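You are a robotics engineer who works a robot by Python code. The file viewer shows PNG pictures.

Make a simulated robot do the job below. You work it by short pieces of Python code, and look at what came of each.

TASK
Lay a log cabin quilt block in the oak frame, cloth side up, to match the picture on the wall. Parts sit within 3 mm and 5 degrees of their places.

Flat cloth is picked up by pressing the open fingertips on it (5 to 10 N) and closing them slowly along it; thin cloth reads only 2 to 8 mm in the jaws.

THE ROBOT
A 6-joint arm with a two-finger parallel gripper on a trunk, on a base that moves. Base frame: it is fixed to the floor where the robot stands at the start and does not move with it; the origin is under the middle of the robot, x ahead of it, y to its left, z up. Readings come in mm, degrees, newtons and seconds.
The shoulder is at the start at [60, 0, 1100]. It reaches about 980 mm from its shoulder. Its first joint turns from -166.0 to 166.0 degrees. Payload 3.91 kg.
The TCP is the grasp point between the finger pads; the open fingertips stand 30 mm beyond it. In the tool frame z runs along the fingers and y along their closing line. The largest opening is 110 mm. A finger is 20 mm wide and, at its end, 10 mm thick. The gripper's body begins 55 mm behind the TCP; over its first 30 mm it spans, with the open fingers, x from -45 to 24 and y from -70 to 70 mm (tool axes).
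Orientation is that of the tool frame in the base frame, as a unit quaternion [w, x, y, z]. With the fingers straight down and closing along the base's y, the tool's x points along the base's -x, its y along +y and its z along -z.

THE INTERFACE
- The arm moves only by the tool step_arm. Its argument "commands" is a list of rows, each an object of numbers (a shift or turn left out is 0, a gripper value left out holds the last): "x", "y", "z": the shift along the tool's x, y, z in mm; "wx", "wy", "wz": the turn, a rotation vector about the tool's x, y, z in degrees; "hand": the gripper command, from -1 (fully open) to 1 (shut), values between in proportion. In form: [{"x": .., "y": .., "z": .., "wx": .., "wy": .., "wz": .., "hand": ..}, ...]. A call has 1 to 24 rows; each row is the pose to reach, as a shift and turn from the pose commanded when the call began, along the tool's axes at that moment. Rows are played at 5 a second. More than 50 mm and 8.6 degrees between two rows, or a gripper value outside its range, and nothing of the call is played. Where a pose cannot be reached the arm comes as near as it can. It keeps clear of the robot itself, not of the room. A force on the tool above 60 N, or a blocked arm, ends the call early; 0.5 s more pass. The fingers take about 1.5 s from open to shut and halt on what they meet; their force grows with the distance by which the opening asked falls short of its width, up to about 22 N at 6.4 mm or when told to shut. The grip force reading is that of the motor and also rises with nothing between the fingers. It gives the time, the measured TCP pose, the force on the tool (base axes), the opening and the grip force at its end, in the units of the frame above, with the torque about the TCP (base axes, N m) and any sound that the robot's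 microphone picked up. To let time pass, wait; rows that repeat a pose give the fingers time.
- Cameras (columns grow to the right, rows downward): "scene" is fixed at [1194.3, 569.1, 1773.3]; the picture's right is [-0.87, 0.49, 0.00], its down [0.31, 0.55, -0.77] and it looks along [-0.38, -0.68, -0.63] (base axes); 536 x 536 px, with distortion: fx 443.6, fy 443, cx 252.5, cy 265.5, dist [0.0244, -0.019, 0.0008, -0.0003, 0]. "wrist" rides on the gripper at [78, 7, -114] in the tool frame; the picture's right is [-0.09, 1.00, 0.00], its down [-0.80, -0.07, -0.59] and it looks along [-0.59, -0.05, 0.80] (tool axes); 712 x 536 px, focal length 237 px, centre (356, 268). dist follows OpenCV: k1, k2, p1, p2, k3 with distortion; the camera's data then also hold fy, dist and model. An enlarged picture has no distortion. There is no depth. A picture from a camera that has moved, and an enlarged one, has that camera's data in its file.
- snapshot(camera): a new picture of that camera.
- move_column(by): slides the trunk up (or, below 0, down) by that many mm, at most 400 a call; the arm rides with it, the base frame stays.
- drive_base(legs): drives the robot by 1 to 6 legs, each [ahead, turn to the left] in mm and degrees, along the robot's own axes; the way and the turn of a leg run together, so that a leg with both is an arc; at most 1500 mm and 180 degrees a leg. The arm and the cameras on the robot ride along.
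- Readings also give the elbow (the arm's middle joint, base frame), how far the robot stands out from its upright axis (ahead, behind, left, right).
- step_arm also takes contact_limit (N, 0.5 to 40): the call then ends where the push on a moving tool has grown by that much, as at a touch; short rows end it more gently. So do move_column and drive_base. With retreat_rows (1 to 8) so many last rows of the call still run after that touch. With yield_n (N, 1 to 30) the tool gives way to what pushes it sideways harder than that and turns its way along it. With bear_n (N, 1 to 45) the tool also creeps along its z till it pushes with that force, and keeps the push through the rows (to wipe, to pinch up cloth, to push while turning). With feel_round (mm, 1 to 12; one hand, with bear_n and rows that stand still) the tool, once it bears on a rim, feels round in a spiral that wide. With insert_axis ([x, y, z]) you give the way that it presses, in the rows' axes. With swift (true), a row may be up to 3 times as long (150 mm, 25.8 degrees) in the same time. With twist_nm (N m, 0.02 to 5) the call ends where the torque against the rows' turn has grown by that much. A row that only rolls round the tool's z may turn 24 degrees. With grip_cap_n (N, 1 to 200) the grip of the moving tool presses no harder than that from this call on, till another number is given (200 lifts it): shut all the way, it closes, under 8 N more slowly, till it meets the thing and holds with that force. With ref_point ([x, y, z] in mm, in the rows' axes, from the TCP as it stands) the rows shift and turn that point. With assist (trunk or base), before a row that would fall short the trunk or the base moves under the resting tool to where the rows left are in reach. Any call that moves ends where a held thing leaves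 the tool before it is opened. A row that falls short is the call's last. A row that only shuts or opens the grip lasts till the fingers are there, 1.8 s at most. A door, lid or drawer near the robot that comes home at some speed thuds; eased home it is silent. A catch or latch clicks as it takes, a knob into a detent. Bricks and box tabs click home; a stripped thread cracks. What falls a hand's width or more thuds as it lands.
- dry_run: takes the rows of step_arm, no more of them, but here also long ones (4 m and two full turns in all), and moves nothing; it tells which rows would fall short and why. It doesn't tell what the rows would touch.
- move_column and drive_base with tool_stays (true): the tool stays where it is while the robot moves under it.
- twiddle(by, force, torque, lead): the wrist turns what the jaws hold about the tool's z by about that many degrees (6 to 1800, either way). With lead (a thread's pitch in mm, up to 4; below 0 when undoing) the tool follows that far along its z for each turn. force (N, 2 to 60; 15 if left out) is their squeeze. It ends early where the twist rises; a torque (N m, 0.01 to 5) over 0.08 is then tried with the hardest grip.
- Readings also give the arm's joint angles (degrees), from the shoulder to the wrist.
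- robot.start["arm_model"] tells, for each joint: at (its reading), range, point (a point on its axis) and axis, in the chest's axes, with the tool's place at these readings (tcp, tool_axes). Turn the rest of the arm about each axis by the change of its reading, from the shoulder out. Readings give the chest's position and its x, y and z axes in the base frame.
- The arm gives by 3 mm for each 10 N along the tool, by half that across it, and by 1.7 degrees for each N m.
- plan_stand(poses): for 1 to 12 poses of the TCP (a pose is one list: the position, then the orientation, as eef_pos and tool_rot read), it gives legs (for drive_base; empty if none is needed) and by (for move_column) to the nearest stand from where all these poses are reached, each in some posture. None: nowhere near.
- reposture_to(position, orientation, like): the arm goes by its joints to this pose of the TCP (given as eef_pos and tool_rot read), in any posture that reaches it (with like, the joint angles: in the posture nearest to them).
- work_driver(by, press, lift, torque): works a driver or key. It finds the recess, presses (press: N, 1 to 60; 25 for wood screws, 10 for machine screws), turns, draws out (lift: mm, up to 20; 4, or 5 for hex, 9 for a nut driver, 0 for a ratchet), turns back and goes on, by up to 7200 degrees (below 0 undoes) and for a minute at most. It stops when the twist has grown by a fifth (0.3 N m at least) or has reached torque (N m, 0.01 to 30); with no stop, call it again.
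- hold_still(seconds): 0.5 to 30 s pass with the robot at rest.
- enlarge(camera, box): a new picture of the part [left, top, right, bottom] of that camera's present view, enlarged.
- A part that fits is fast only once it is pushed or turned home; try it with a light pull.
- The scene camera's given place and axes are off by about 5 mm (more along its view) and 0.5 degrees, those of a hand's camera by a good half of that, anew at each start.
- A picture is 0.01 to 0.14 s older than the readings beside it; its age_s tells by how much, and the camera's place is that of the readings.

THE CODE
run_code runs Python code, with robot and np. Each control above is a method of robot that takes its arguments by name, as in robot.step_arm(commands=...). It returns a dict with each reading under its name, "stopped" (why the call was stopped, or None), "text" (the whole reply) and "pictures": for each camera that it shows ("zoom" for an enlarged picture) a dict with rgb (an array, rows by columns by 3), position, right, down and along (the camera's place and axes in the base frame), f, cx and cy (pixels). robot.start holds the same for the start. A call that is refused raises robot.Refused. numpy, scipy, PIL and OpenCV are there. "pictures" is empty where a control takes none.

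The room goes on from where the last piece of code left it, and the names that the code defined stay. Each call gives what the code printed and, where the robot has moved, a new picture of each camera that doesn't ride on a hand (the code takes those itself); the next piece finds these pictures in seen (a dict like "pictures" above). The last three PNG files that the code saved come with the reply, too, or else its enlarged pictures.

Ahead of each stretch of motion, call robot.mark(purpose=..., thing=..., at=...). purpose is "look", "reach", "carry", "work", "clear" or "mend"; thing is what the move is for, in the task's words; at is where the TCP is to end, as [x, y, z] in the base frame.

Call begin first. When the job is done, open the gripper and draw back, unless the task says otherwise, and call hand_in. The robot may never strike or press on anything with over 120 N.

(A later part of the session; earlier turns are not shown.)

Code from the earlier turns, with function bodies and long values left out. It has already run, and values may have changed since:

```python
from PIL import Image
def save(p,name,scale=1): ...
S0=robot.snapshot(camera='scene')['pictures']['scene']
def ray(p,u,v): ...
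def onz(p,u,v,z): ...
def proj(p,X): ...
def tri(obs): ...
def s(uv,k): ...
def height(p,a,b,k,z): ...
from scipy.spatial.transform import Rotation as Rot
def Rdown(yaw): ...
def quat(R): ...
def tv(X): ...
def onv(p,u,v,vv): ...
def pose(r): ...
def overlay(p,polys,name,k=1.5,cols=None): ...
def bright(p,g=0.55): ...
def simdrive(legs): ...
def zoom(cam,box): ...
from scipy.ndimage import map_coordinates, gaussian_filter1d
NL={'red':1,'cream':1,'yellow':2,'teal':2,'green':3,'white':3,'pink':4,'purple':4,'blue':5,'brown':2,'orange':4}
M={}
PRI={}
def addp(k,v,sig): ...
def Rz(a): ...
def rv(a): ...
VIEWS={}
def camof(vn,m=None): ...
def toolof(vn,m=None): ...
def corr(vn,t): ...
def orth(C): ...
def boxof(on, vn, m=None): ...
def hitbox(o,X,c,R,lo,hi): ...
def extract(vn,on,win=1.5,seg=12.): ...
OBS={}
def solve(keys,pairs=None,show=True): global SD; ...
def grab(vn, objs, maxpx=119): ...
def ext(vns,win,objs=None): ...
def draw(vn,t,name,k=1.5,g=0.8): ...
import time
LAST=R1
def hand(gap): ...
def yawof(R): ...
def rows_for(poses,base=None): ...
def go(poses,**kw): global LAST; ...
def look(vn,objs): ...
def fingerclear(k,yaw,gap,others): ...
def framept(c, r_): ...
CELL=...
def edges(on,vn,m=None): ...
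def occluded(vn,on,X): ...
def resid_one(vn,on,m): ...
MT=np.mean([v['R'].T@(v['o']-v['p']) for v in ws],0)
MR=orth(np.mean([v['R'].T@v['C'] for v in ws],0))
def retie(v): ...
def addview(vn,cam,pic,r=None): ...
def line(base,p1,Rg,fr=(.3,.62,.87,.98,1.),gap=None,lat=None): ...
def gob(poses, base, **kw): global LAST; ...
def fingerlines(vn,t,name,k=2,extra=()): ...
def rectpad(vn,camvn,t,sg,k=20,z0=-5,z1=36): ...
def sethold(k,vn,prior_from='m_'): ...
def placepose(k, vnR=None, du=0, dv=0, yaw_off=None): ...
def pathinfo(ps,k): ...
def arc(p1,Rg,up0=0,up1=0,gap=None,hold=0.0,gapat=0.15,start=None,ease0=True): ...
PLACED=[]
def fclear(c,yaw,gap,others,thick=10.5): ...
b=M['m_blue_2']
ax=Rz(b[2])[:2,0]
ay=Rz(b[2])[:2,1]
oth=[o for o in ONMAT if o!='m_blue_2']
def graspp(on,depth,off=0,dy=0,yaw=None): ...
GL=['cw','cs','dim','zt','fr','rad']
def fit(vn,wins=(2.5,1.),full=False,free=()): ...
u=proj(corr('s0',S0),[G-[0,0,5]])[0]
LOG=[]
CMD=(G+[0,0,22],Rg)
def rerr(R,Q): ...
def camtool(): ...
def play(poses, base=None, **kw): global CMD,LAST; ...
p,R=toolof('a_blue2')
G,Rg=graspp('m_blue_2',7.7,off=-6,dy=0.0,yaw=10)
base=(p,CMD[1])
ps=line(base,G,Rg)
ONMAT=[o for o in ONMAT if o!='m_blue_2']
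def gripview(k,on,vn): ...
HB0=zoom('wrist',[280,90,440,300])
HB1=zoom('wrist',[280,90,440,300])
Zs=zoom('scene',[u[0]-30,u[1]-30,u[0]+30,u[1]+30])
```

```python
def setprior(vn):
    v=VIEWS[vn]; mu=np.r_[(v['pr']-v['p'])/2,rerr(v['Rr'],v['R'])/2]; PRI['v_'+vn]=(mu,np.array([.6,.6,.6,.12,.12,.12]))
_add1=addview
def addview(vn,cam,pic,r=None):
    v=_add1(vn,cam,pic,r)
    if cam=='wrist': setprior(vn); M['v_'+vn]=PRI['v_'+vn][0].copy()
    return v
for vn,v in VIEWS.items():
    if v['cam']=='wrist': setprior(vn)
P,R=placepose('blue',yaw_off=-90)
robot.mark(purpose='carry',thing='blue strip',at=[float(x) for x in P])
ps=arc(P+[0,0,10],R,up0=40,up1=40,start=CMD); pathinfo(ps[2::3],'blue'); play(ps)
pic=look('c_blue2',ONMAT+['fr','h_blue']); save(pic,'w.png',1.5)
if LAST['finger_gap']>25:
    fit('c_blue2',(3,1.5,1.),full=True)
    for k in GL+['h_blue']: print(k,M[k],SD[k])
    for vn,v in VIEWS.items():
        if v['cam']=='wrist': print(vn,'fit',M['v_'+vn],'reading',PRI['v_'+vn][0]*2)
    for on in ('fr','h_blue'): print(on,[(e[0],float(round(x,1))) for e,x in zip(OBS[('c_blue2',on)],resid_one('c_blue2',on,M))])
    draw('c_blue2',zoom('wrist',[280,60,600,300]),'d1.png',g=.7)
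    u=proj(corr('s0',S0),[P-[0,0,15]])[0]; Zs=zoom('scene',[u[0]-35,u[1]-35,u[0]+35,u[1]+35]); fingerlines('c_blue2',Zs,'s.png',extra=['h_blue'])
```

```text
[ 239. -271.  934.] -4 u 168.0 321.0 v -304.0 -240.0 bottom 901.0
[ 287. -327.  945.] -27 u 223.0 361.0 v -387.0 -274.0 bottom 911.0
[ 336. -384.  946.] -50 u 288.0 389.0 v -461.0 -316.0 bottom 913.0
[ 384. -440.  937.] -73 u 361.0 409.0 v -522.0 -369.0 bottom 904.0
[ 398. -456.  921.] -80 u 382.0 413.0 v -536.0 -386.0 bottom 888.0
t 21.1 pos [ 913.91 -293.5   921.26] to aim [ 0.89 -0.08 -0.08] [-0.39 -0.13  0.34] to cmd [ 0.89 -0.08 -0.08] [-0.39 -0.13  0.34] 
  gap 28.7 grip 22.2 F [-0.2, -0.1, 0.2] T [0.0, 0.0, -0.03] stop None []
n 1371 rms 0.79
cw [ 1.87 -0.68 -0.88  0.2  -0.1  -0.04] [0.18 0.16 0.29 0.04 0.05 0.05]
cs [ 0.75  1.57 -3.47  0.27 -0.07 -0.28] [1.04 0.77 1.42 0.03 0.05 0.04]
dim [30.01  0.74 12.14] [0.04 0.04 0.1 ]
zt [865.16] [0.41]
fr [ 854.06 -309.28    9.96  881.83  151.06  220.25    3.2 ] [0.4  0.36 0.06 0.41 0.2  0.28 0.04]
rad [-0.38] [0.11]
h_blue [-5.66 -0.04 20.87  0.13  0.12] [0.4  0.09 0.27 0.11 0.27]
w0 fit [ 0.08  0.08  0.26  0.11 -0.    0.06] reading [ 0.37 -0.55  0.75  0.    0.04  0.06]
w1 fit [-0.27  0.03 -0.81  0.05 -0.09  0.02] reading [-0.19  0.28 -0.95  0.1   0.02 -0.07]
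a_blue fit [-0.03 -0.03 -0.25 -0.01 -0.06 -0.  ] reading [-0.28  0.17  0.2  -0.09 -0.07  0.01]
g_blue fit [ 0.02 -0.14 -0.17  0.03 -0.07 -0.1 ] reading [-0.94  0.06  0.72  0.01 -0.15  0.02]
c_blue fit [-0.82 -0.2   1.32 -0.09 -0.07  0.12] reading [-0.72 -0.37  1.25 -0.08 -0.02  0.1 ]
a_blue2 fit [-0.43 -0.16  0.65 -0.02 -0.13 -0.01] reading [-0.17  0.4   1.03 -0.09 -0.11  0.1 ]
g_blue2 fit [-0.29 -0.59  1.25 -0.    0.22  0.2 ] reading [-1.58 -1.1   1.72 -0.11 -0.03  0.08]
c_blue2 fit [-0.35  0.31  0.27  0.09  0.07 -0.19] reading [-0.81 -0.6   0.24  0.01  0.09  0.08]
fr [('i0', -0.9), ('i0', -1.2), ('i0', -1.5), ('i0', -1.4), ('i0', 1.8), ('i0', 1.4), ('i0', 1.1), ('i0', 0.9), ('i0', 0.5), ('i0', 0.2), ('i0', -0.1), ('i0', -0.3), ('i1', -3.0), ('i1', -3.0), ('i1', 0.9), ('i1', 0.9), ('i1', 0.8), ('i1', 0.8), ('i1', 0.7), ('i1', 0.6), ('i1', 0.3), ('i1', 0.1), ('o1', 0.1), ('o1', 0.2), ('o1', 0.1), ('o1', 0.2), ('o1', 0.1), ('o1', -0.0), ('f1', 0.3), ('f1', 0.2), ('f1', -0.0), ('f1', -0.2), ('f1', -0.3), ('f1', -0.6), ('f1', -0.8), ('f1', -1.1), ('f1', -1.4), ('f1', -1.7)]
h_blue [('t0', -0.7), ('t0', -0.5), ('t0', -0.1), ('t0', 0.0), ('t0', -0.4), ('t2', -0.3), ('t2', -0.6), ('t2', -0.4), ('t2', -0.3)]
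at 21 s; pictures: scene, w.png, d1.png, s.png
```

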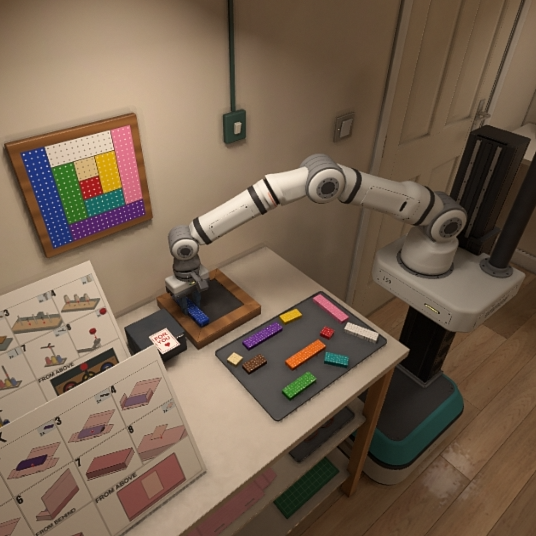

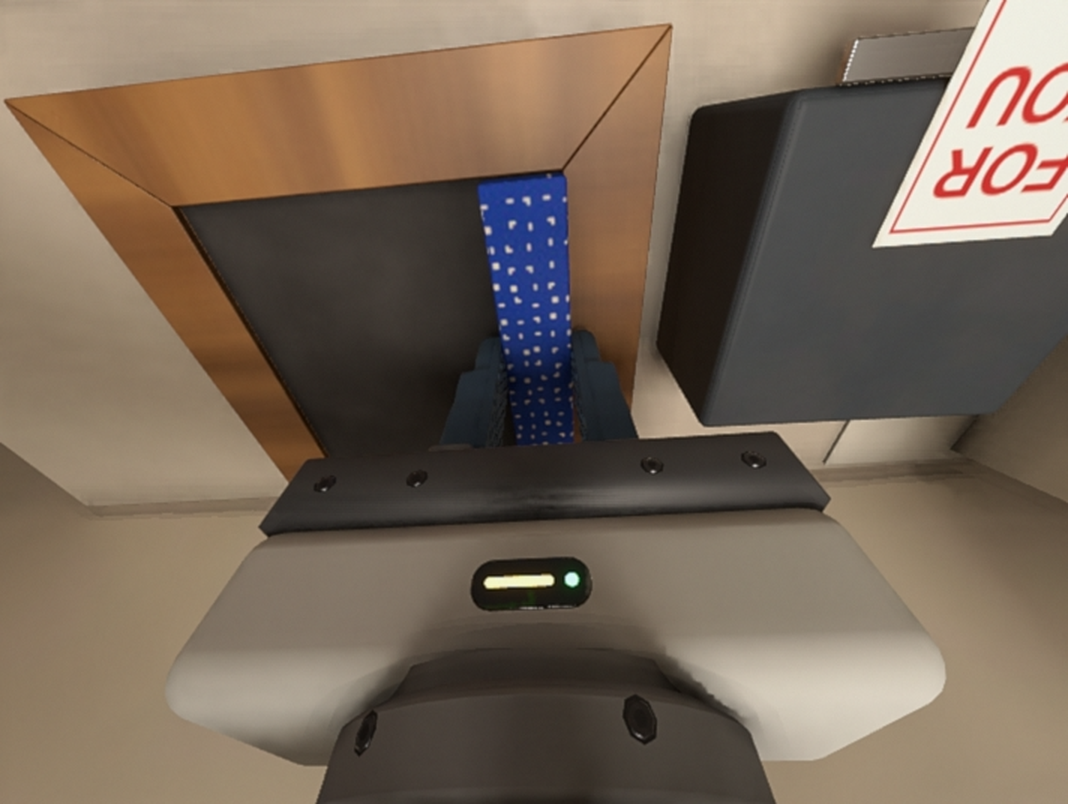

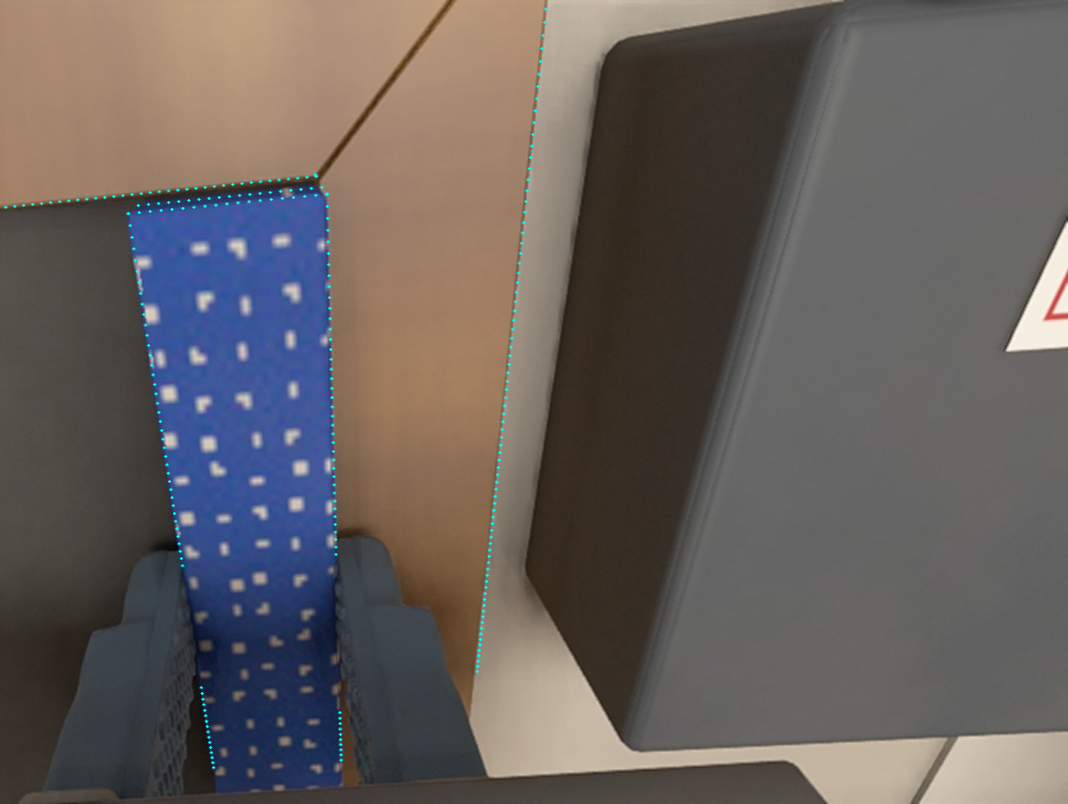

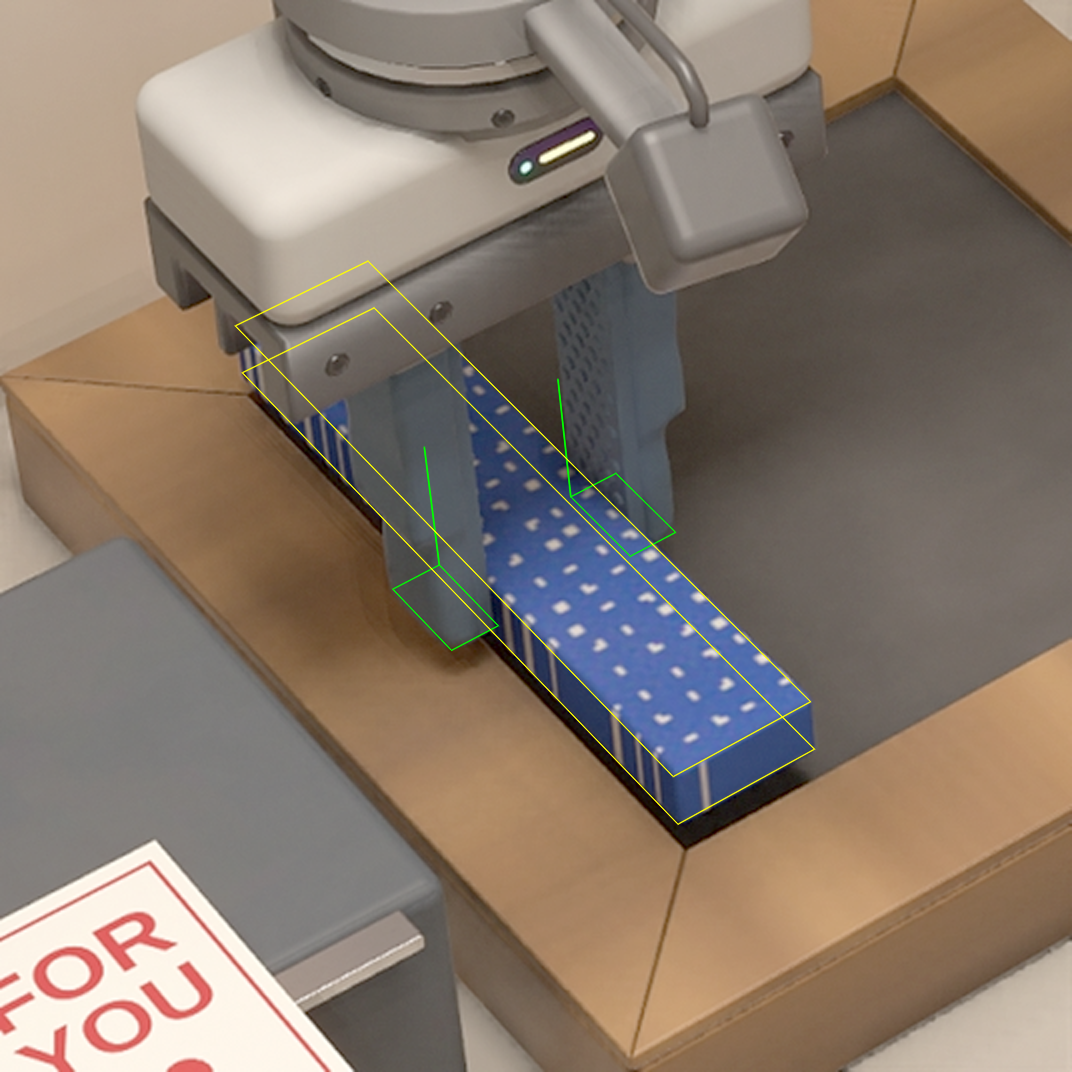

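```python
t=zoom('wrist',[305,95,395,163]); draw('c_blue2',t,'d1.png',g=.5); save(bright(t,.5),'d2.png',1.5)
t=zoom('wrist',[95,110,185,178]); draw('c_blue2',t,'d3.png',g=.5)
def infr(on,vn):
    c,R,hl,hw,T=boxof(on,vn); x,y,a=M['fr'][:3]; k=on.split('_')[1]; d=Rz(a).T@(c-framept(*CELL[k])); ya=np.degrees(np.arctan2(R[1,0],R[0,0]))-a
    return np.r_[d[:2],c[2]-12-(M['fr'][3]-3)],round((ya+45)%90-45,2),(np.degrees(Rz(a).T@R[:,2])[:2]).round(2)
print(infr('h_blue','c_blue2'))
```

```text
(array([ 1.36, -0.19,  9.85]), np.float64(0.03), array([-0.01,  0.13]))
at 21 s; pictures: d1.png, d2.png, d3.png
```

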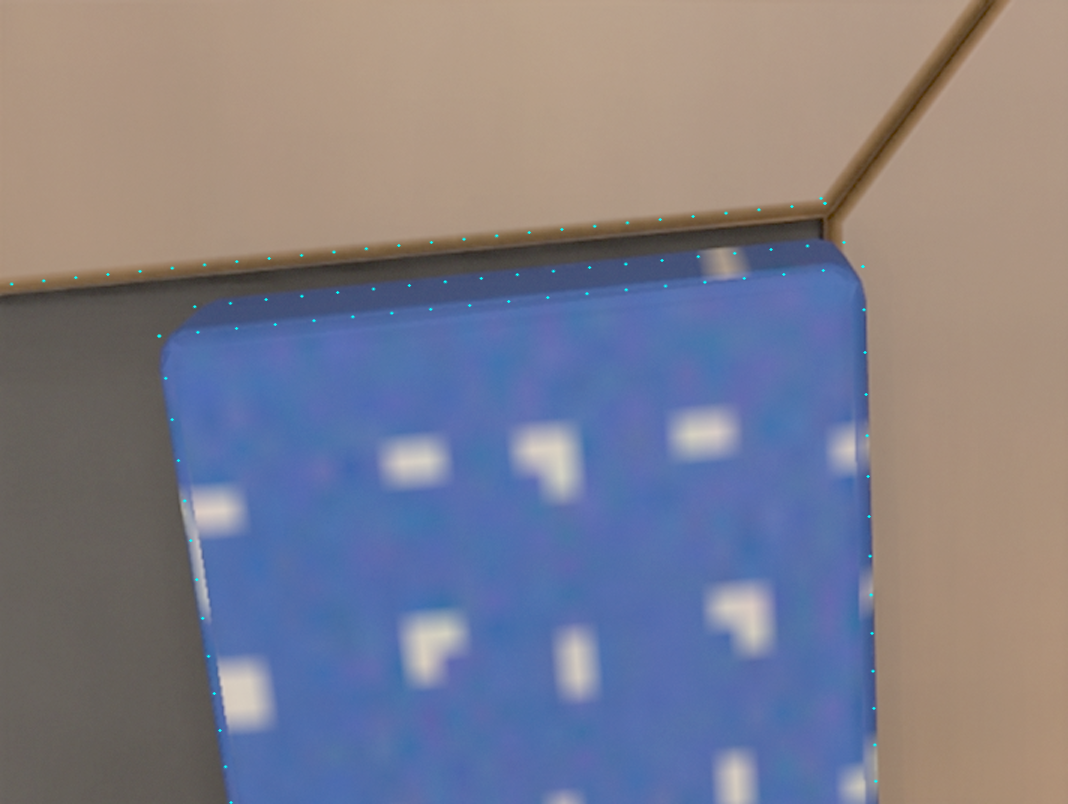

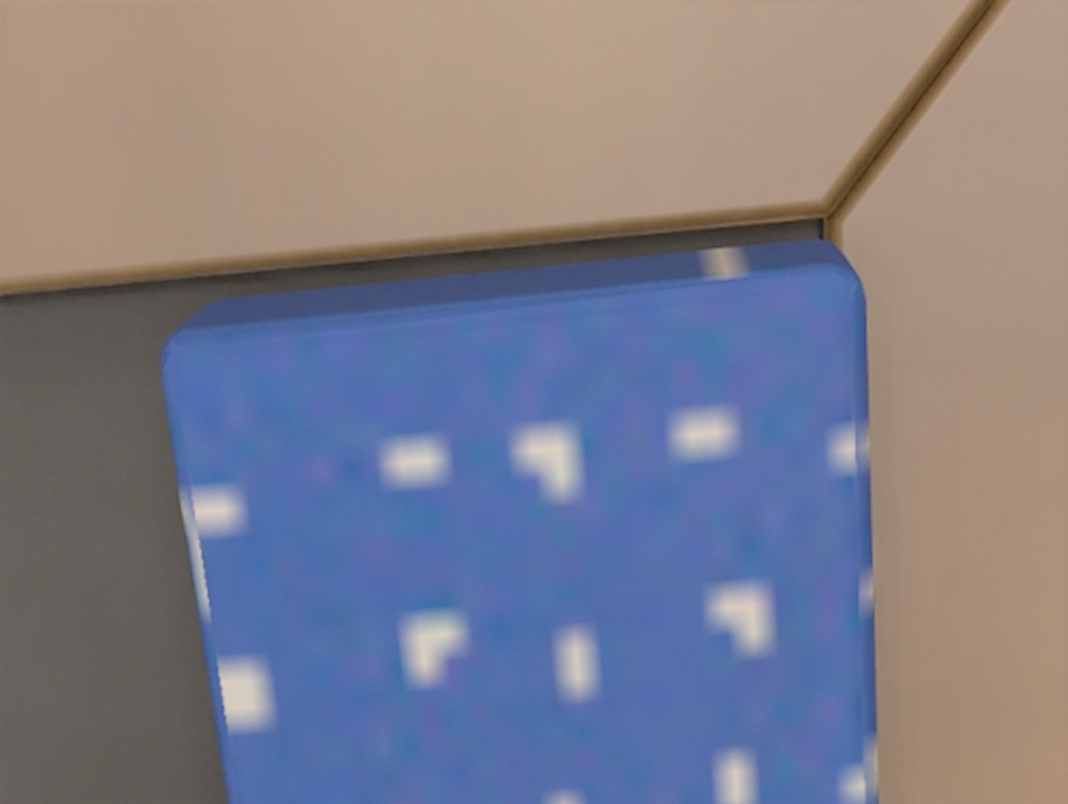

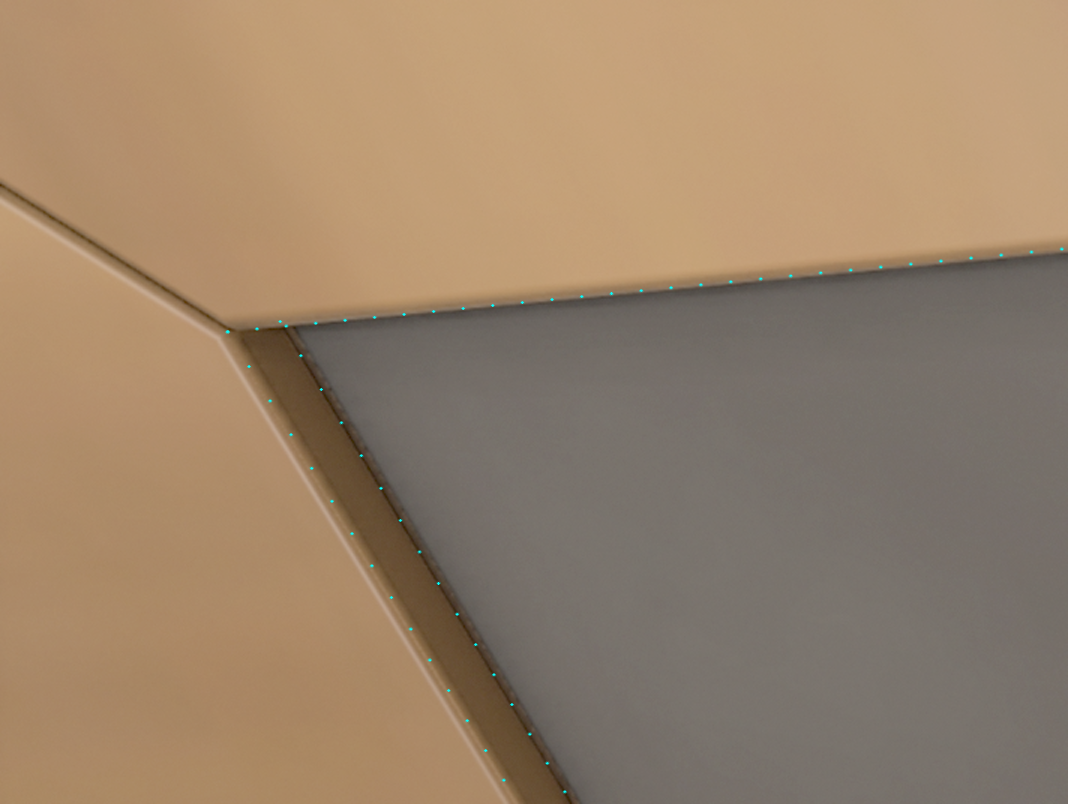

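```python
N0=np.array([1,.95,.87]); N0/=np.linalg.norm(N0)
_tool0=toolof
def toolof(vn,m=None): return _tool0(VIEWS[vn].get('link',vn),m)
_occ1=occluded
def occluded(vn,on,X):
    oc=_occ1(vn,on,X); v=VIEWS[vn]
    if 'link' in v:
        o,C=camof(vn); p,R=toolof(vn); g=VIEWS[v['link']]['gap']/2
        for lo,hi in (([-30,-60,-110],[28,60,-51]),([-50,-22,-110],[-20,22,-52]),([-60,-60,-300],[60,60,-100]),([30,-18,-150],[112,32,-95]),
                      ([-14,g-2,-60],[13,g+13,34]),([-14,-g-13,-60],[13,-g+2,34]),([-15,g-2,-60],[14,g+19,10]),([-15,-g-19,-60],[14,-g+2,10])):
            oc|=hitbox(o,X,p,R,lo,hi)
    return oc
_ext0=extract
def extract(vn,on,win=1.5,seg=12.):
    if on=='fg': return [e for e in _ext0(vn,on,win,seg) if e[0][0]!='h']
    v=VIEWS[vn]; o,C=camof(vn); out=[]; E=edges(on,vn); tiles=v['tiles'].get(on,[])
    pale=on!='fr' and on.split('_')[1] in ('white','cream')
    for en,(A,B,n) in E.items():
        L=np.linalg.norm(B-A); ns=max(2,int(round((L-5)/seg))); tt=np.linspace(2.5/L,1-2.5/L,ns+1)
        for j in range(ns):
            X=A+np.linspace(tt[j],tt[j+1],25)[:,None]*(B-A); dv=o-X[12]; e=(B-A)/L; dv=dv-(dv@e)*e; face=dv@n/np.linalg.norm(dv)
            lw=1. if pale else .3; sig=1.
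            if en[0]=='b' and face<0: continue
            if en[0]=='t' and face>0:
                if face<.25: continue
                lw=1.; sig=3.
            if en[0]=='f':
                if face>0: continue
                lw=.05
            if en[0]=='i':
                if face<0: continue
                lw=.05
            if en[0]=='o':
                if face>0: continue
                sig=2.
            if en[0]=='b' and on[0]!='h' and face>.15: sig=1.6
            if occluded(vn,on,X).any(): continue
            for t in tiles:
                q=corr(vn,t); uv=proj(q,X); H,Wd=t['rgb'].shape[:2]
                dd=uv[-1]-uv[0]; dd/=np.linalg.norm(dd); nn=np.array([-dd[1],dd[0]])
                sc=q['f']/((X[12]-o)@C[:,2]); w=wl=wh=max(win*sc,2.)
                other={'t':'b','b':'t','f':'i'}.get(en[0])
                if other and ((en[0] in 'tb' and face>0) or en[0]=='f'):
                    sep=(proj(q,X[12]+E[other+en[1]][0]-A)[0]-uv[12])@nn; lim=max(.5*abs(sep),.6*sc,1.5)
                    if sep>0: wh=min(w,lim)
                    else: wl=min(w,lim)
                off=np.arange(-w-4,w+4.01,.25); G=uv[:,None,:]+off[None,:,None]*nn
                if G.min()<1 or G[...,0].max()>Wd-2 or G[...,1].max()>H-2: continue
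                im=t.setdefault('_f',t['rgb'].astype(np.float32))
                pr=np.stack([np.median(map_coordinates(im[...,ch],[G[...,1],G[...,0]],order=1),0) for ch in range(3)],1)
                gr=gaussian_filter1d(pr,4.,axis=0,order=1)*4; gr=gr-(1-lw)*np.outer(gr@N0,N0); g=np.linalg.norm(gr,axis=1)
                ii=np.where((off>=-wl)&(off<=wh))[0]; i=ii[np.argmax(g[ii])]
                if i in (ii[0],ii[-1]) or g[i]<1.5: break
                de=.5*(g[i-1]-g[i+1])/(g[i-1]-2*g[i]+g[i+1]); u=uv[12]+(off[i]+de*.25)*nn
                out.append((en,(u[0]-t['cx'])/t['f'],(u[1]-t['cy'])/t['f'],sig*max(.09,.4/sc),(X[12]-o)@C[:,2],face)); break
    return out
def resid_one(vn,on,m):
    ob=OBS[(vn,on)]
    if not ob: return np.zeros(0)
    o,C=camof(vn,m); E=edges(on,vn,m)
    A=np.array([E[e[0]][0] for e in ob]); B=np.array([E[e[0]][1] for e in ob]); N=np.array([E[e[0]][2] for e in ob]); a=np.array([e[1:] for e in ob])
    d=np.c_[a[:,:2],np.ones(len(a))]@C.T; n=np.cross(B-A,d); n/=np.linalg.norm(n,axis=1)[:,None]
    r=((o-A)*n).sum(1); ty=np.array([e[0][0] for e in ob]); nh=(n*N).sum(1); nz=n[:,2]
    if on=='fr':
        nh=np.where(ty=='i',-nh,nh); r=r+(ty!='f')*np.sign(nh+nz)*.7*(np.abs(nh)+np.abs(nz)-1)
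    elif on!='fg':
        nz=np.where(ty=='t',nz,-nz); sil=(ty=='b')|(a[:,4]<0)
        r=r+sil*np.sign(nh+nz)*m['rad'][0]*(np.abs(nh)+np.abs(nz)-1)
    return r/a[:,2]
addp('rad',[.9],[.15]); PRI['dim']=(np.array([30,.7,12]),np.array([.05,.5,.3]))
_solve0=solve
def sceneview(vn,link,objs):
    v=addview(vn,'scene',S0); v['link']=link; grab(vn,objs); return v
def solve(keys,pairs=None,show=True):
    pairs=[p for p in (pairs or list(OBS)) if OBS[p]]; sz=[len(M[k]) for k in keys]; ix=np.cumsum([0]+sz); x=np.concatenate([M[k] for k in keys])
    def un(x):
        m=dict(M)
        for i,k in enumerate(keys): m[k]=x[ix[i]:ix[i+1]]
        return m
    mu=np.concatenate([PRI[k][0] for k in keys]); sg=np.concatenate([PRI[k][1] for k in keys])
    dep=[]
    for vn,on in pairs:
        v=VIEWS[vn]; ks={on,'v_'+vn,'cw' if v['cam']=='wrist' else 'cs'}
        if on[0]=='h' and 'link' in v: ks.add('v_'+v['link'])
        if on not in ('fr','fg'): ks|={'dim','rad'}|({'zt'} if on[0]=='m' else {'fr'} if on[0]=='p' else set())
        dep.append([j for i,k in enumerate(keys) if k in ks for j in range(ix[i],ix[i+1])])
    Js=None
    for outer in range(3):
        m=un(x); R0=[resid_one(vn,on,m) for vn,on in pairs]; J=np.zeros((sum(map(len,R0)),len(x))); r0=0
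        ms={}
        for (vn,on),rr,dp in zip(pairs,R0,dep):
            for j in dp:
                if j not in ms: y=x.copy(); y[j]+=1e-3; ms[j]=un(y)
                J[r0:r0+len(rr),j]=(resid_one(vn,on,ms[j])-rr)/1e-3
            r0+=len(rr)
        rr=np.concatenate(R0); dx=np.zeros(len(x))
        for it in range(30):
            e=rr+J@dx; c2=2.25*(max(1,30*.5**it) if outer==0 else 1); w=1/(1+e*e/c2); H=(J.T*w)@J+np.diag(1/sg**2)
            dx=-np.linalg.solve(H,(J.T*w)@rr+(x-mu)/sg**2)
        x=x+dx
        if np.abs(dx).max()<.5: break
    M.update({k:v.copy() for k,v in un(x).items()}); sd=np.sqrt(np.diag(np.linalg.inv(H)))
    SD.update({k:sd[ix[i]:ix[i+1]] for i,k in enumerate(keys)})
    if show: print('n',len(e),'median |r|',np.median(np.abs(e)).round(2),'outliers',(np.abs(e)>3).mean().round(3))
sceneview('s_cblue','c_blue2',['fr','h_blue'])
t0=time.time()
for win in (1.2,.9): ext(list(VIEWS),win); solve(list(M))
print(time.time()-t0)
for k in GL+['h_blue','fg','v_c_blue2']: print(k,M[k],SD[k])
def rep(vn,objs=None):
    for on in objs or VIEWS[vn]['objs']:
        if OBS.get((vn,on)):
            r=resid_one(vn,on,M)*np.array([e[3] for e in OBS[(vn,on)]]); nm=np.array([e[0] for e in OBS[(vn,on)]])
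            print(' ',vn,on,' '.join('%s:%d(%.2f..%.2f)'%(n,(nm==n).sum(),r[nm==n].min(),r[nm==n].max()) for n in dict.fromkeys(nm)))
rep('c_blue2'); rep('s_cblue'); rep('s0',['fr','m_blue','m_pink']); rep('a_blue2')
print(infr('h_blue','c_blue2'))
t=zoom('wrist',[305,95,395,163]); draw('c_blue2',t,'d1.png',g=.5)
```

```text
n 1323 median |r| 0.22 outliers 0.013
n 1345 median |r| 0.22 outliers 0.01
18.64852285385132
cw [ 2.2  -0.77 -0.5   0.18 -0.19 -0.07] [0.33 0.16 0.3  0.04 0.05 0.05]
cs [ 0.39  1.51 -3.2   0.26 -0.06 -0.28] [1.1  0.69 1.17 0.03 0.05 0.04]
dim [30.05  0.63 12.6 ] [0.03 0.03 0.1 ]
zt [865.21] [0.38]
fr [ 853.99 -309.36    9.96  881.91  150.79  220.07    3.87] [0.39 0.34 0.06 0.38 0.17 0.27 0.08]
rad [0.32] [0.08]
h_blue [-5.42 -0.04 20.88  0.04  0.1 ] [0.3  0.06 0.26 0.07 0.22]
fg [9.9  0.36] [0.32 0.08]
v_c_blue2 [-0.47  0.43  0.3   0.    0.03  0.01] [0.4  0.41 0.35 0.07 0.08 0.06]
  c_blue2 fr i0:11(-0.08..0.05) o1:6(-0.05..-0.04) f1:10(-0.02..0.06)
  c_blue2 h_blue t0:5(-0.07..0.00) t2:5(-0.04..-0.01) b3:2(-0.01..-0.01)
  s_cblue fr i0:12(-0.10..-0.02) i3:4(0.02..0.08) o1:14(0.02..0.09) f1:7(-0.11..0.17)
  s_cblue h_blue t0:4(-0.15..0.07) t2:4(-0.09..0.13) t3:2(-0.15..-0.08) b2:4(-0.04..0.00) b3:2(0.03..0.06)
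  s0 fr i0:12(-0.06..-0.03) i3:12(-0.06..0.07) o1:18(-0.01..0.06) o2:18(-0.11..0.04) f1:9(-0.30..0.12) f2:12(-0.15..0.09)
  s0 m_blue t0:12(-0.21..0.19) t1:2(-0.03..0.04) t2:12(-0.12..0.07) t3:2(0.05..0.09) b1:2(0.03..0.04) b2:12(-0.13..0.11)
  s0 m_pink t0:10(-0.06..0.01) t1:2(0.01..0.01) t2:10(-0.22..0.03) t3:2(-0.09..0.01) b2:10(0.05..0.16) b3:2(-0.05..-0.04)
  a_blue2 m_red t2:2(-0.03..-0.02) t3:2(0.26..0.27) b0:2(-0.03..-0.02) b1:2(0.05..0.07)
  a_blue2 m_yellow t0:5(0.00..0.03) t1:2(-0.00..0.02) b2:5(-0.03..-0.01) b3:2(-0.04..-0.03)
  a_blue2 m_teal t0:5(-0.34..0.55) t1:2(-0.19..-0.16) t2:5(-0.03..0.02) t3:2(-0.02..0.02) b0:5(-0.08..0.02) b1:2(0.03..0.04)
  a_blue2 m_green t3:2(-0.31..-0.21) b3:2(0.03..0.04)
  a_blue2 m_purple b2:3(0.01..0.02)
  a_blue2 m_orange t0:7(-0.25..-0.21) t2:8(-0.06..0.01) t3:2(0.25..0.42) b0:7(-0.02..0.02) b3:2(-0.03..-0.03)
  a_blue2 m_blue_2 t0:10(-0.07..0.05) t2:10(-0.10..0.05) b1:2(-0.01..-0.01)
  a_blue2 fr i1:9(-0.06..0.02) o2:6(0.00..0.02) f2:6(-0.03..0.02)
  a_blue2 fg g0:2(-0.12..0.11) k0:2(-0.04..-0.02) g1:2(-0.04..0.42) k1:2(0.01..0.03)
(array([1.37, 0.21, 9.82]), np.float64(0.31), array([-0.03,  0.24]))
at 21 s; pictures: d1.png
```

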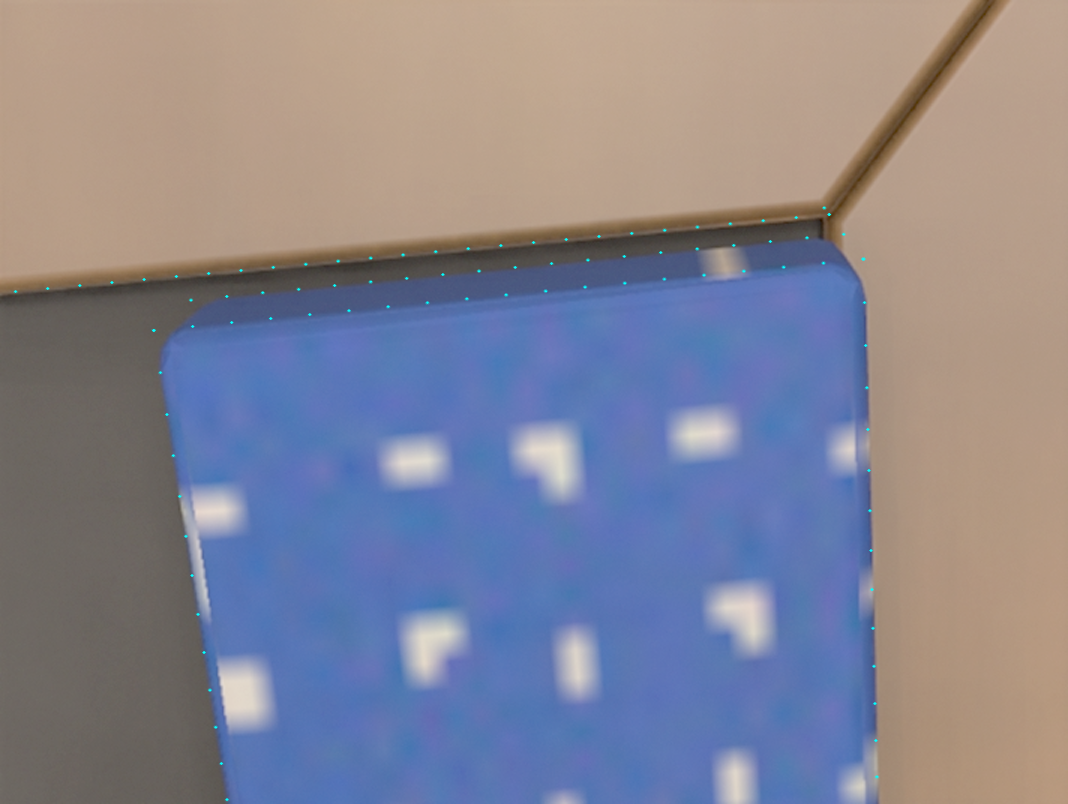

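```python
def ztopP(m=None): m=m or M; return m['fr'][3]-m['fr'][6]+m['dim'][2]
def infr(on,vn):
    c,R,hl,hw,T=boxof(on,vn); x,y,a=M['fr'][:3]; k=on.split('_')[1]; d=Rz(a).T@(c-framept(*CELL[k])); ya=np.degrees(np.arctan2(R[1,0],R[0,0]))-a
    tl=Rz(a).T@R[:,2]; d=d-6*tl
    return np.r_[d[:2],c[2]-ztopP()],float(round((ya+45)%90-45,2)),np.degrees(tl[:2]).round(2)
def aim(k,vn,du,dv,h,yg=1.,tg=0.):
    # tool pose that brings the held piece to (du,dv) from its cell, h above the floor
    p,R=toolof(vn); d,ya,tl=infr('h_'+k,vn); F=Rz(M['fr'][2]); c,Q=boxof('h_'+k,vn)[:2]; c=c-6*Q[:,2]
    D=Rz(-ya*yg)@rv(F@[tl[1]*tg,-tl[0]*tg,0]); return c+F@(np.array([du,dv,h])-d)+D@(p-c),D@R
def heldview(k,vn,full=False,scene=True):
    objs=['fr','h_'+k]+PLACED; look(vn,objs); ext([vn],2.); solve(['v_'+vn],[p for p in OBS if p[0]==vn and p[1][0]!='h'],show=False)
    vs=[vn]
    if scene: sceneview('s'+vn,vn,objs); vs.append('s'+vn)
    for win in (1.3,.8):
        ext(vs,win)
        if full: solve(list(M),show=win<1)
        else: solve(['v_'+vn,'h_'+k]+PLACED,[p for p in OBS if p[0] in vs or p[1]=='h_'+k or p[1] in PLACED],show=win<1)
    print(k,'in frame',infr('h_'+k,vn),'hold',M['h_'+k])
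base=toolof('c_blue2'); P,R=aim('blue','c_blue2',-0.1,0,5.8)
play(line(base,P,R,fr=(.35,.75,1.),lat=(.6,1,1)),base)
heldview('blue','d_blue'); rep('d_blue'); rep('sd_blue')
t=zoom('wrist',[305,95,395,163]); draw('d_blue',t,'d1.png',g=.5)
```

```text
t 22.0 pos [ 912.35 -293.75  917.19] to aim [ 0.3  -0.24 -0.09] [ 0.52 -0.31 -0.3 ] to cmd [0.73 0.07 0.14] [ 0.13 -0.41  0.05] 
  gap 28.7 grip 22.2 F [0.0, -0.8, -0.3] T [-0.01, -0.01, 0.02] stop None []
n 114 median |r| 0.22 outliers 0.0
blue in frame (array([-0.05, -0.1 ,  5.92]), -0.15, array([-0.34, -0.14])) hold [-5.42 -0.02 20.87  0.02  0.09]
  d_blue fr i0:11(-0.03..0.02) o1:6(-0.05..-0.04) f1:10(-0.02..0.03)
  d_blue h_blue t0:4(-0.04..-0.00) t2:5(-0.05..0.00) b3:2(-0.01..0.00)
  sd_blue fr i0:12(0.16..0.20) i3:4(0.16..0.23) o1:14(0.04..0.11) f1:6(-0.15..0.15)
  sd_blue h_blue t0:4(-0.10..0.12) t2:4(-0.02..0.11) t3:2(-0.19..-0.10) b3:2(-0.00..0.02)
at 22 s; pictures: scene, d1.png
```

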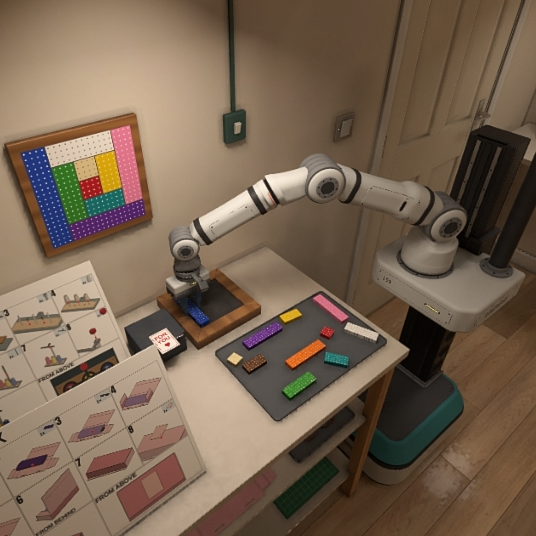

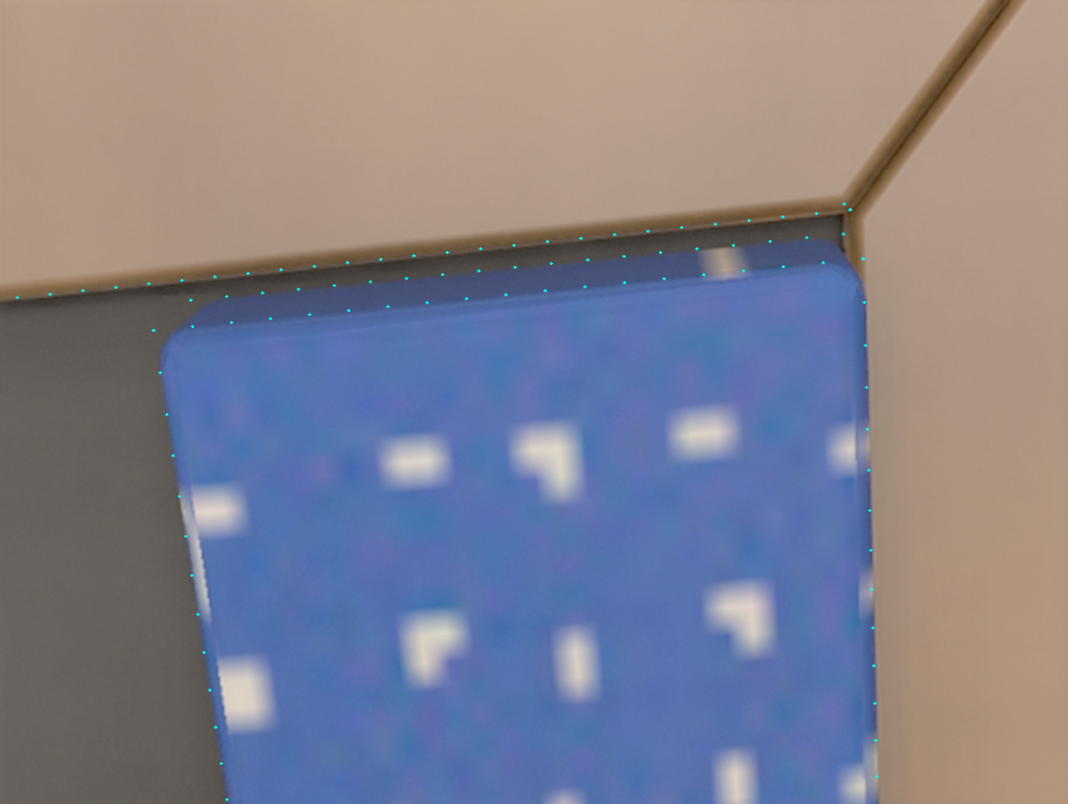

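```python
base=toolof('d_blue'); P,R=aim('blue','d_blue',0.25,0,-0.8,yg=0)
ps=line(base,P,R,fr=(.2,.4,.55,.68,.8,.9,1.),lat=(0,0,.3,.7,1,1,1))
play(ps,base,contact_limit=3); print(LAST['text'])
heldview('blue','e_blue'); rep('e_blue'); rep('se_blue')
p,R=toolof('e_blue'); print('tip above rim',(p+R@[0,19,30])[2]-M['fr'][3])
t=zoom('wrist',[305,95,395,163]); draw('e_blue',t,'d1.png',g=.5)
Zs=zoom('scene',[u[0]-25,u[1]-25,u[0]+25,u[1]+25]); save(bright(Zs,.6),'s.png',2)
```

```text
t 23.9 pos [ 913.9  -294.16  912.26] to aim [ 1.62 -0.5   1.55] [-0.04 -0.17 -0.01] to cmd [0. 0. 0.] [0. 0. 0.] 
  gap 28.7 grip 21.6 F [0.0, -0.2, 0.9] T [0.01, 0.0, 0.01] stop stopped in row 7: the force on the tool changed by as much as was asked; the commanded pose now lies on the row's line, as far along as the tool got []
time_s: 23.9
eef_pos: [911.4, -293.5, 914.4]
tool_rot: [0.002, 0.643, 0.766, 0.003]
contact_force: [0.0, -0.2, 0.9]
torque: [0.01, 0.0, 0.01]
finger_gap: 28.7
grip_force: 21.6
joint angles: [25.3, 61.1, 0.0, 57.1, 0.2, 61.5, 64.4]
elbow: [576.6, -200.8, 1260.9]
joints allow a turn about the tool's z of: [100.0, -230.0]
trunk travel left (down, up): [-525.0, 85.0]
robot x, y, heading: [167.5, -110.5, 9.9]
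stands out: [762.0, 260.0, 263.0, 356.0]
chest position: [165.1, -112.1, 1099.4]
chest axes: [[0.9858, 0.1677, -0.0001], [-0.1677, 0.9858, 0.0], [0.0001, 0.0, 1.0]]
stopped in row 7: the force on the tool changed by as much as was asked; the commanded pose now lies on the row's line, as far along as the tool got
n 137 median |r| 0.22 outliers 0.007
blue in frame (array([0.06, 0.14, 2.07]), -0.16, array([-0.4, -0.1])) hold [-5.41 -0.01 20.86  0.01  0.09]
  e_blue fr i0:12(-0.10..0.04) o1:6(-0.04..-0.03) f1:10(-0.01..0.04)
  e_blue h_blue t0:4(-0.04..-0.01) t2:5(-0.04..-0.02) b3:1(-0.50..-0.50)
  se_blue fr i0:12(0.16..0.24) i3:4(0.18..0.31) o1:16(0.02..0.11) f1:6(-0.05..0.17)
  se_blue h_blue t0:4(-0.12..0.10) t2:4(-0.22..0.10) t3:2(-0.20..-0.14)
tip above rim 1.7878507487438355
at 24 s; pictures: scene, d1.png, s.png
```

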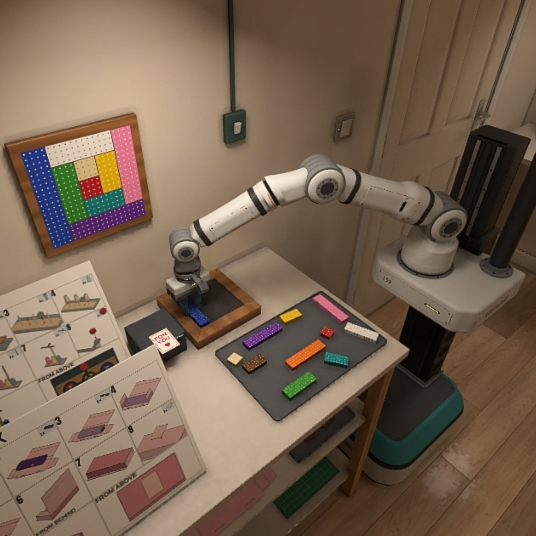

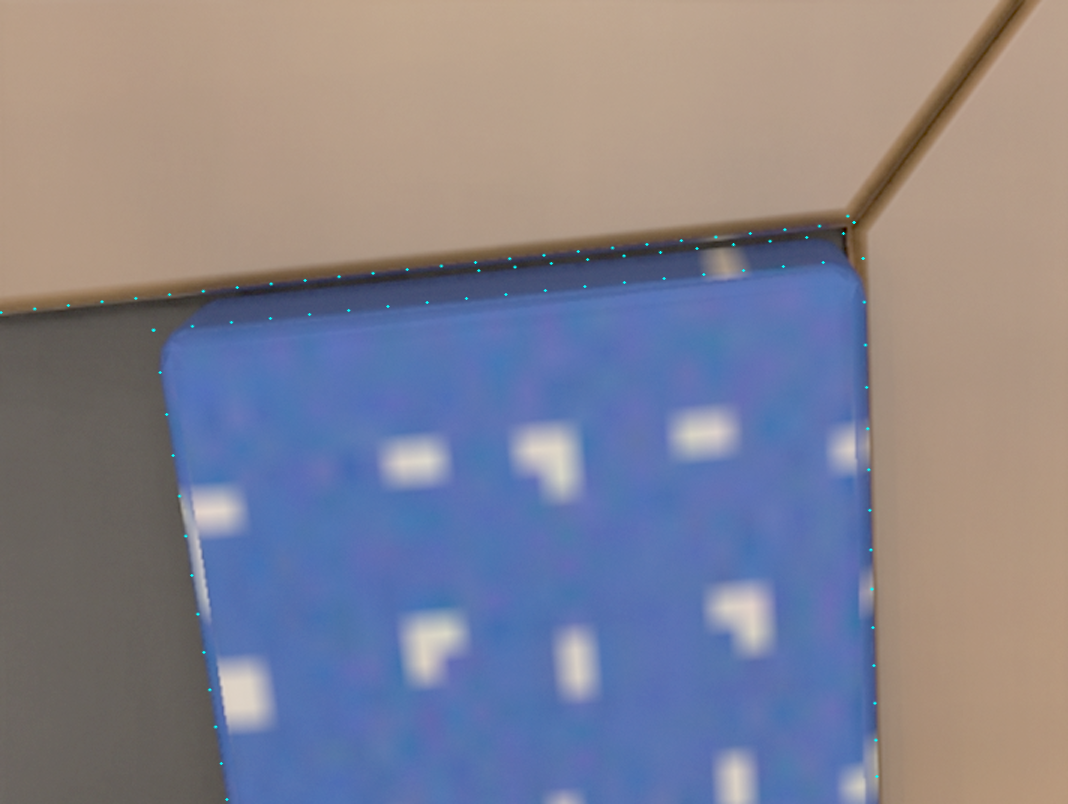

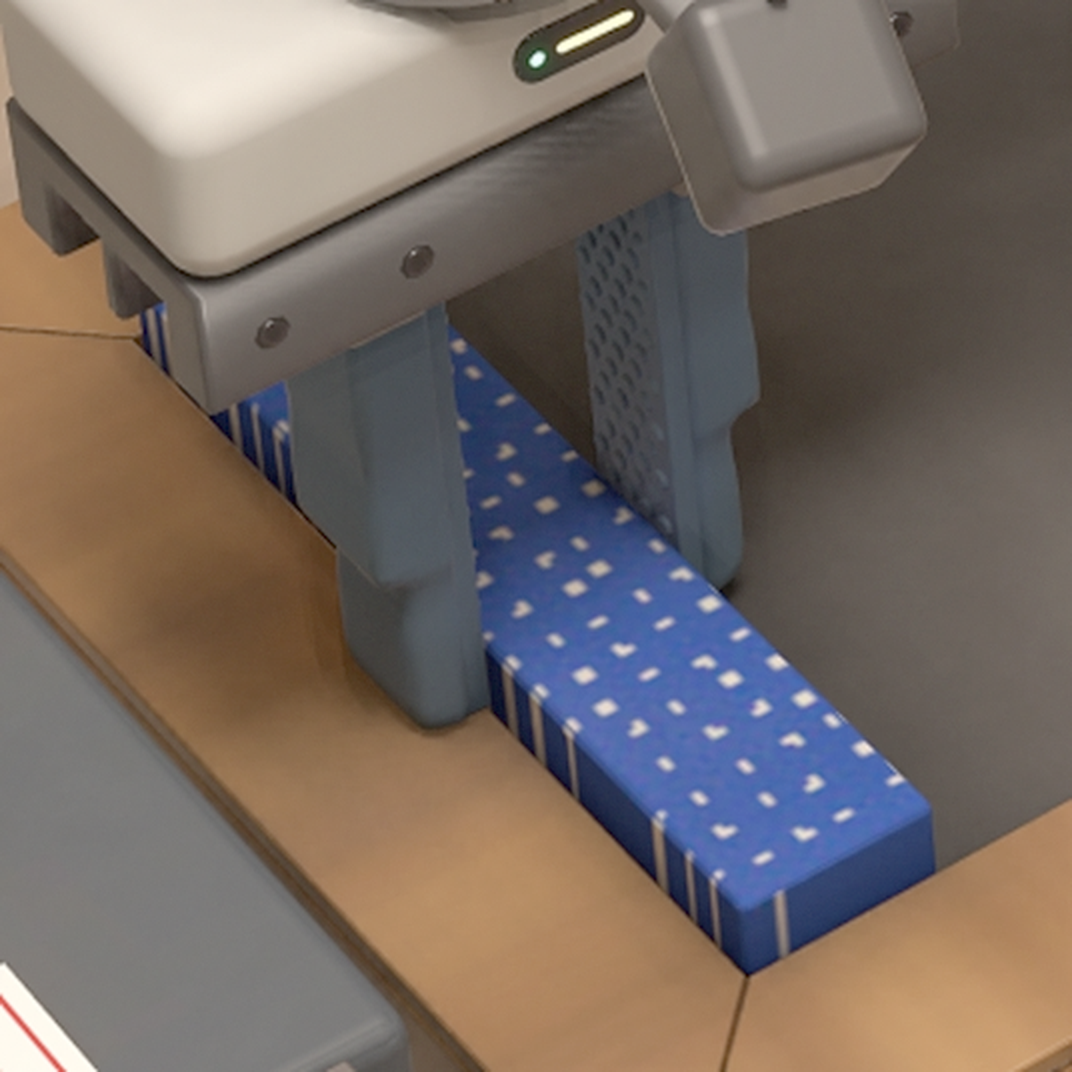

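```python
TIP=31.7
def graspp(on,depth,off=0,dy=0,yaw=None):
    b=M[on]; y=b[2] if yaw is None else b[2]+round((yaw-b[2])/90)*90
    return np.r_[b[:2]+Rz(y)[:2,:2]@[off,dy],M['zt'][0]+TIP-depth],Rdown(y)
def setplaced(k,vn):
    c,R=boxof('h_'+k,vn)[:2]; addp('p_'+k,[c[0],c[1],np.degrees(np.arctan2(R[1,0],R[0,0]))],[1.5,1.5,2]); PLACED.append('p_'+k)
def checkscene(vn,name='s.png'):
    v=addview(vn,'scene',S0); grab(vn,['fr']+PLACED); addp('v_'+vn,[0,0],[.3,.3])
    for win in (1.5,.8):
        ext([vn],win); solve(['v_'+vn]+PLACED,[p for p in OBS if p[0]==vn or p[1] in PLACED],show=False)
    for on in PLACED: print(on,infr(on,vn)[0][:2],infr(on,vn)[1])
    rep(vn,PLACED[-1:]); t=zoom('scene',[172,264,246,338]); save(bright(t,.75),name,2)
_camof0=camof
def camof(vn,m=None):
    m=m or M; o,C=_camof0(vn,m)
    if VIEWS[vn]['cam']=='scene' and 'v_'+vn in m: o=o+C[:,:2]@m['v_'+vn]
    return o,C
def sceneview(vn,link,objs):
    v=addview(vn,'scene',S0); v['link']=link; addp('v_'+vn,[0,0],[.3,.3]); grab(vn,objs); return v
for vn,v in VIEWS.items():
    if v['cam']=='scene' and vn!='s0': addp('v_'+vn,[0,0],[.3,.3])
def heldview(k,vn,full=False,scene=True):
    objs=['fr','h_'+k]+PLACED; look(vn,objs); ext([vn],2.5); solve(['v_'+vn],[p for p in OBS if p[0]==vn and p[1][0]!='h'],show=False)
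    vs=[vn]
    if scene: sceneview('s'+vn,vn,objs); vs.append('s'+vn)
    for win in (1.3,.8):
        ext(vs,win)
        if full: solve(list(M),show=win<1)
        else: solve(['v_'+x for x in vs]+['h_'+k]+PLACED,[p for p in OBS if p[0] in vs or p[1]=='h_'+k or p[1] in PLACED],show=win<1)
    print(k,'in frame',infr('h_'+k,vn),'hold',M['h_'+k])
def leave(k,vn,nxt,yaw,rise=0.0,gap=42,off=0,up0=45,up1=65):
    global CMD
    setplaced(k,vn); p,R=CMD
    robot.mark(purpose='clear',thing=k+' piece',at=[float(x) for x in p+[0,0,12]])
    ps=([(p+[0,0,rise],R,None)] if rise else [])+[(p+[0,0,rise],R,36)]
    play(ps)
    G,Rg=graspp('m_'+nxt,7,yaw=yaw,off=off)
    robot.mark(purpose='reach',thing=nxt+' piece',at=[float(x) for x in G])
    ps=arc(G+[0,0,17],Rg,up0=up0,up1=up1,gap=gap,hold=.1,gapat=.25,start=CMD)
    print('tip z',[round(float(q[0][2]-TIP)) for q in ps]); play(ps)
print('descent check',toolof('a_blue2')[0],toolof('g_blue2')[0],toolof('a_blue')[0],toolof('g_blue')[0])
b=M['m_purple']; print(fclear(b[:2],b[2],42,[o for o in ONMAT if o!='m_purple']))
leave('blue','e_blue','purple',10,rise=0.4,up0=60)
checkscene('k1')
look('a_purple',ONMAT+['fr']); fit('a_purple',full=True)
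for k in GL+['m_purple','v_a_purple']: print(k,M[k],SD[k])
p,R=toolof('a_purple'); print(p-CMD[0],rerr(R,CMD[1]))
draw('a_purple',zoom('wrist',[230,70,520,290]),'d1.png')
```

```text
descent check [ 691.4  -109.24  908.79] [ 691.89 -110.42  886.12] [682.09 -97.01 918.1 ] [682.1  -99.06 888.56]
[(40.8, 'm_brown'), (69.7, 'm_yellow')]
t 25.0 pos [ 914.06 -294.08  912.28] to aim [ 0.16  0.08 -0.38] [-0.01 -0.02  0.01] to cmd [ 0.16  0.08 -0.38] [-0.01 -0.02  0.01] 
  gap 35.4 grip 0.1 F [-0.5, 0.4, 0.6] T [-0.02, -0.05, -0.02] stop None []
tip z [891, 909, 918, 922, 924, 925, 924, 923, 920, 916, 910, 900, 889, 879, 875]
t 28.5 pos [ 768.26 -134.06  907.74] to aim [-1.96  1.7   0.83] [ 0.02  0.63 -0.22] to cmd [-1.96  1.7   0.83] [ 0.02  0.63 -0.22] 
  gap 41.8 grip 0.1 F [-1.1, 0.8, 0.7] T [0.0, 0.0, -0.01] stop None []
p_blue [-0.14 -0.62] -0.1
  k1 p_blue t0:12(-0.14..0.10) t1:2(-0.05..-0.02) t2:12(-0.21..0.10) t3:2(-0.22..-0.15)
n 1730 median |r| 0.21 outliers 0.012
cw [ 2.2  -0.75 -0.51  0.19 -0.19 -0.07] [0.28 0.14 0.28 0.04 0.04 0.05]
cs [ 0.16  1.62 -3.29  0.27 -0.05 -0.29] [1.02 0.6  1.02 0.02 0.05 0.03]
dim [30.04  0.62 12.53] [0.03 0.02 0.09]
zt [865.21] [0.34]
fr [ 854.01 -309.3     9.99  881.97  150.72  220.02    3.86] [0.28 0.26 0.05 0.34 0.14 0.22 0.07]
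rad [0.26] [0.08]
m_purple [ 770.24 -135.71 -171.07] [0.28 0.2  0.06]
v_a_purple [ 0.15 -0.78  0.39 -0.01  0.02 -0.04] [0.2  0.21 0.2  0.04 0.05 0.04]
[-1.81  0.91  1.22] [ 0.02  0.65 -0.26]
at 28 s; pictures: scene, s.png, d1.png
```

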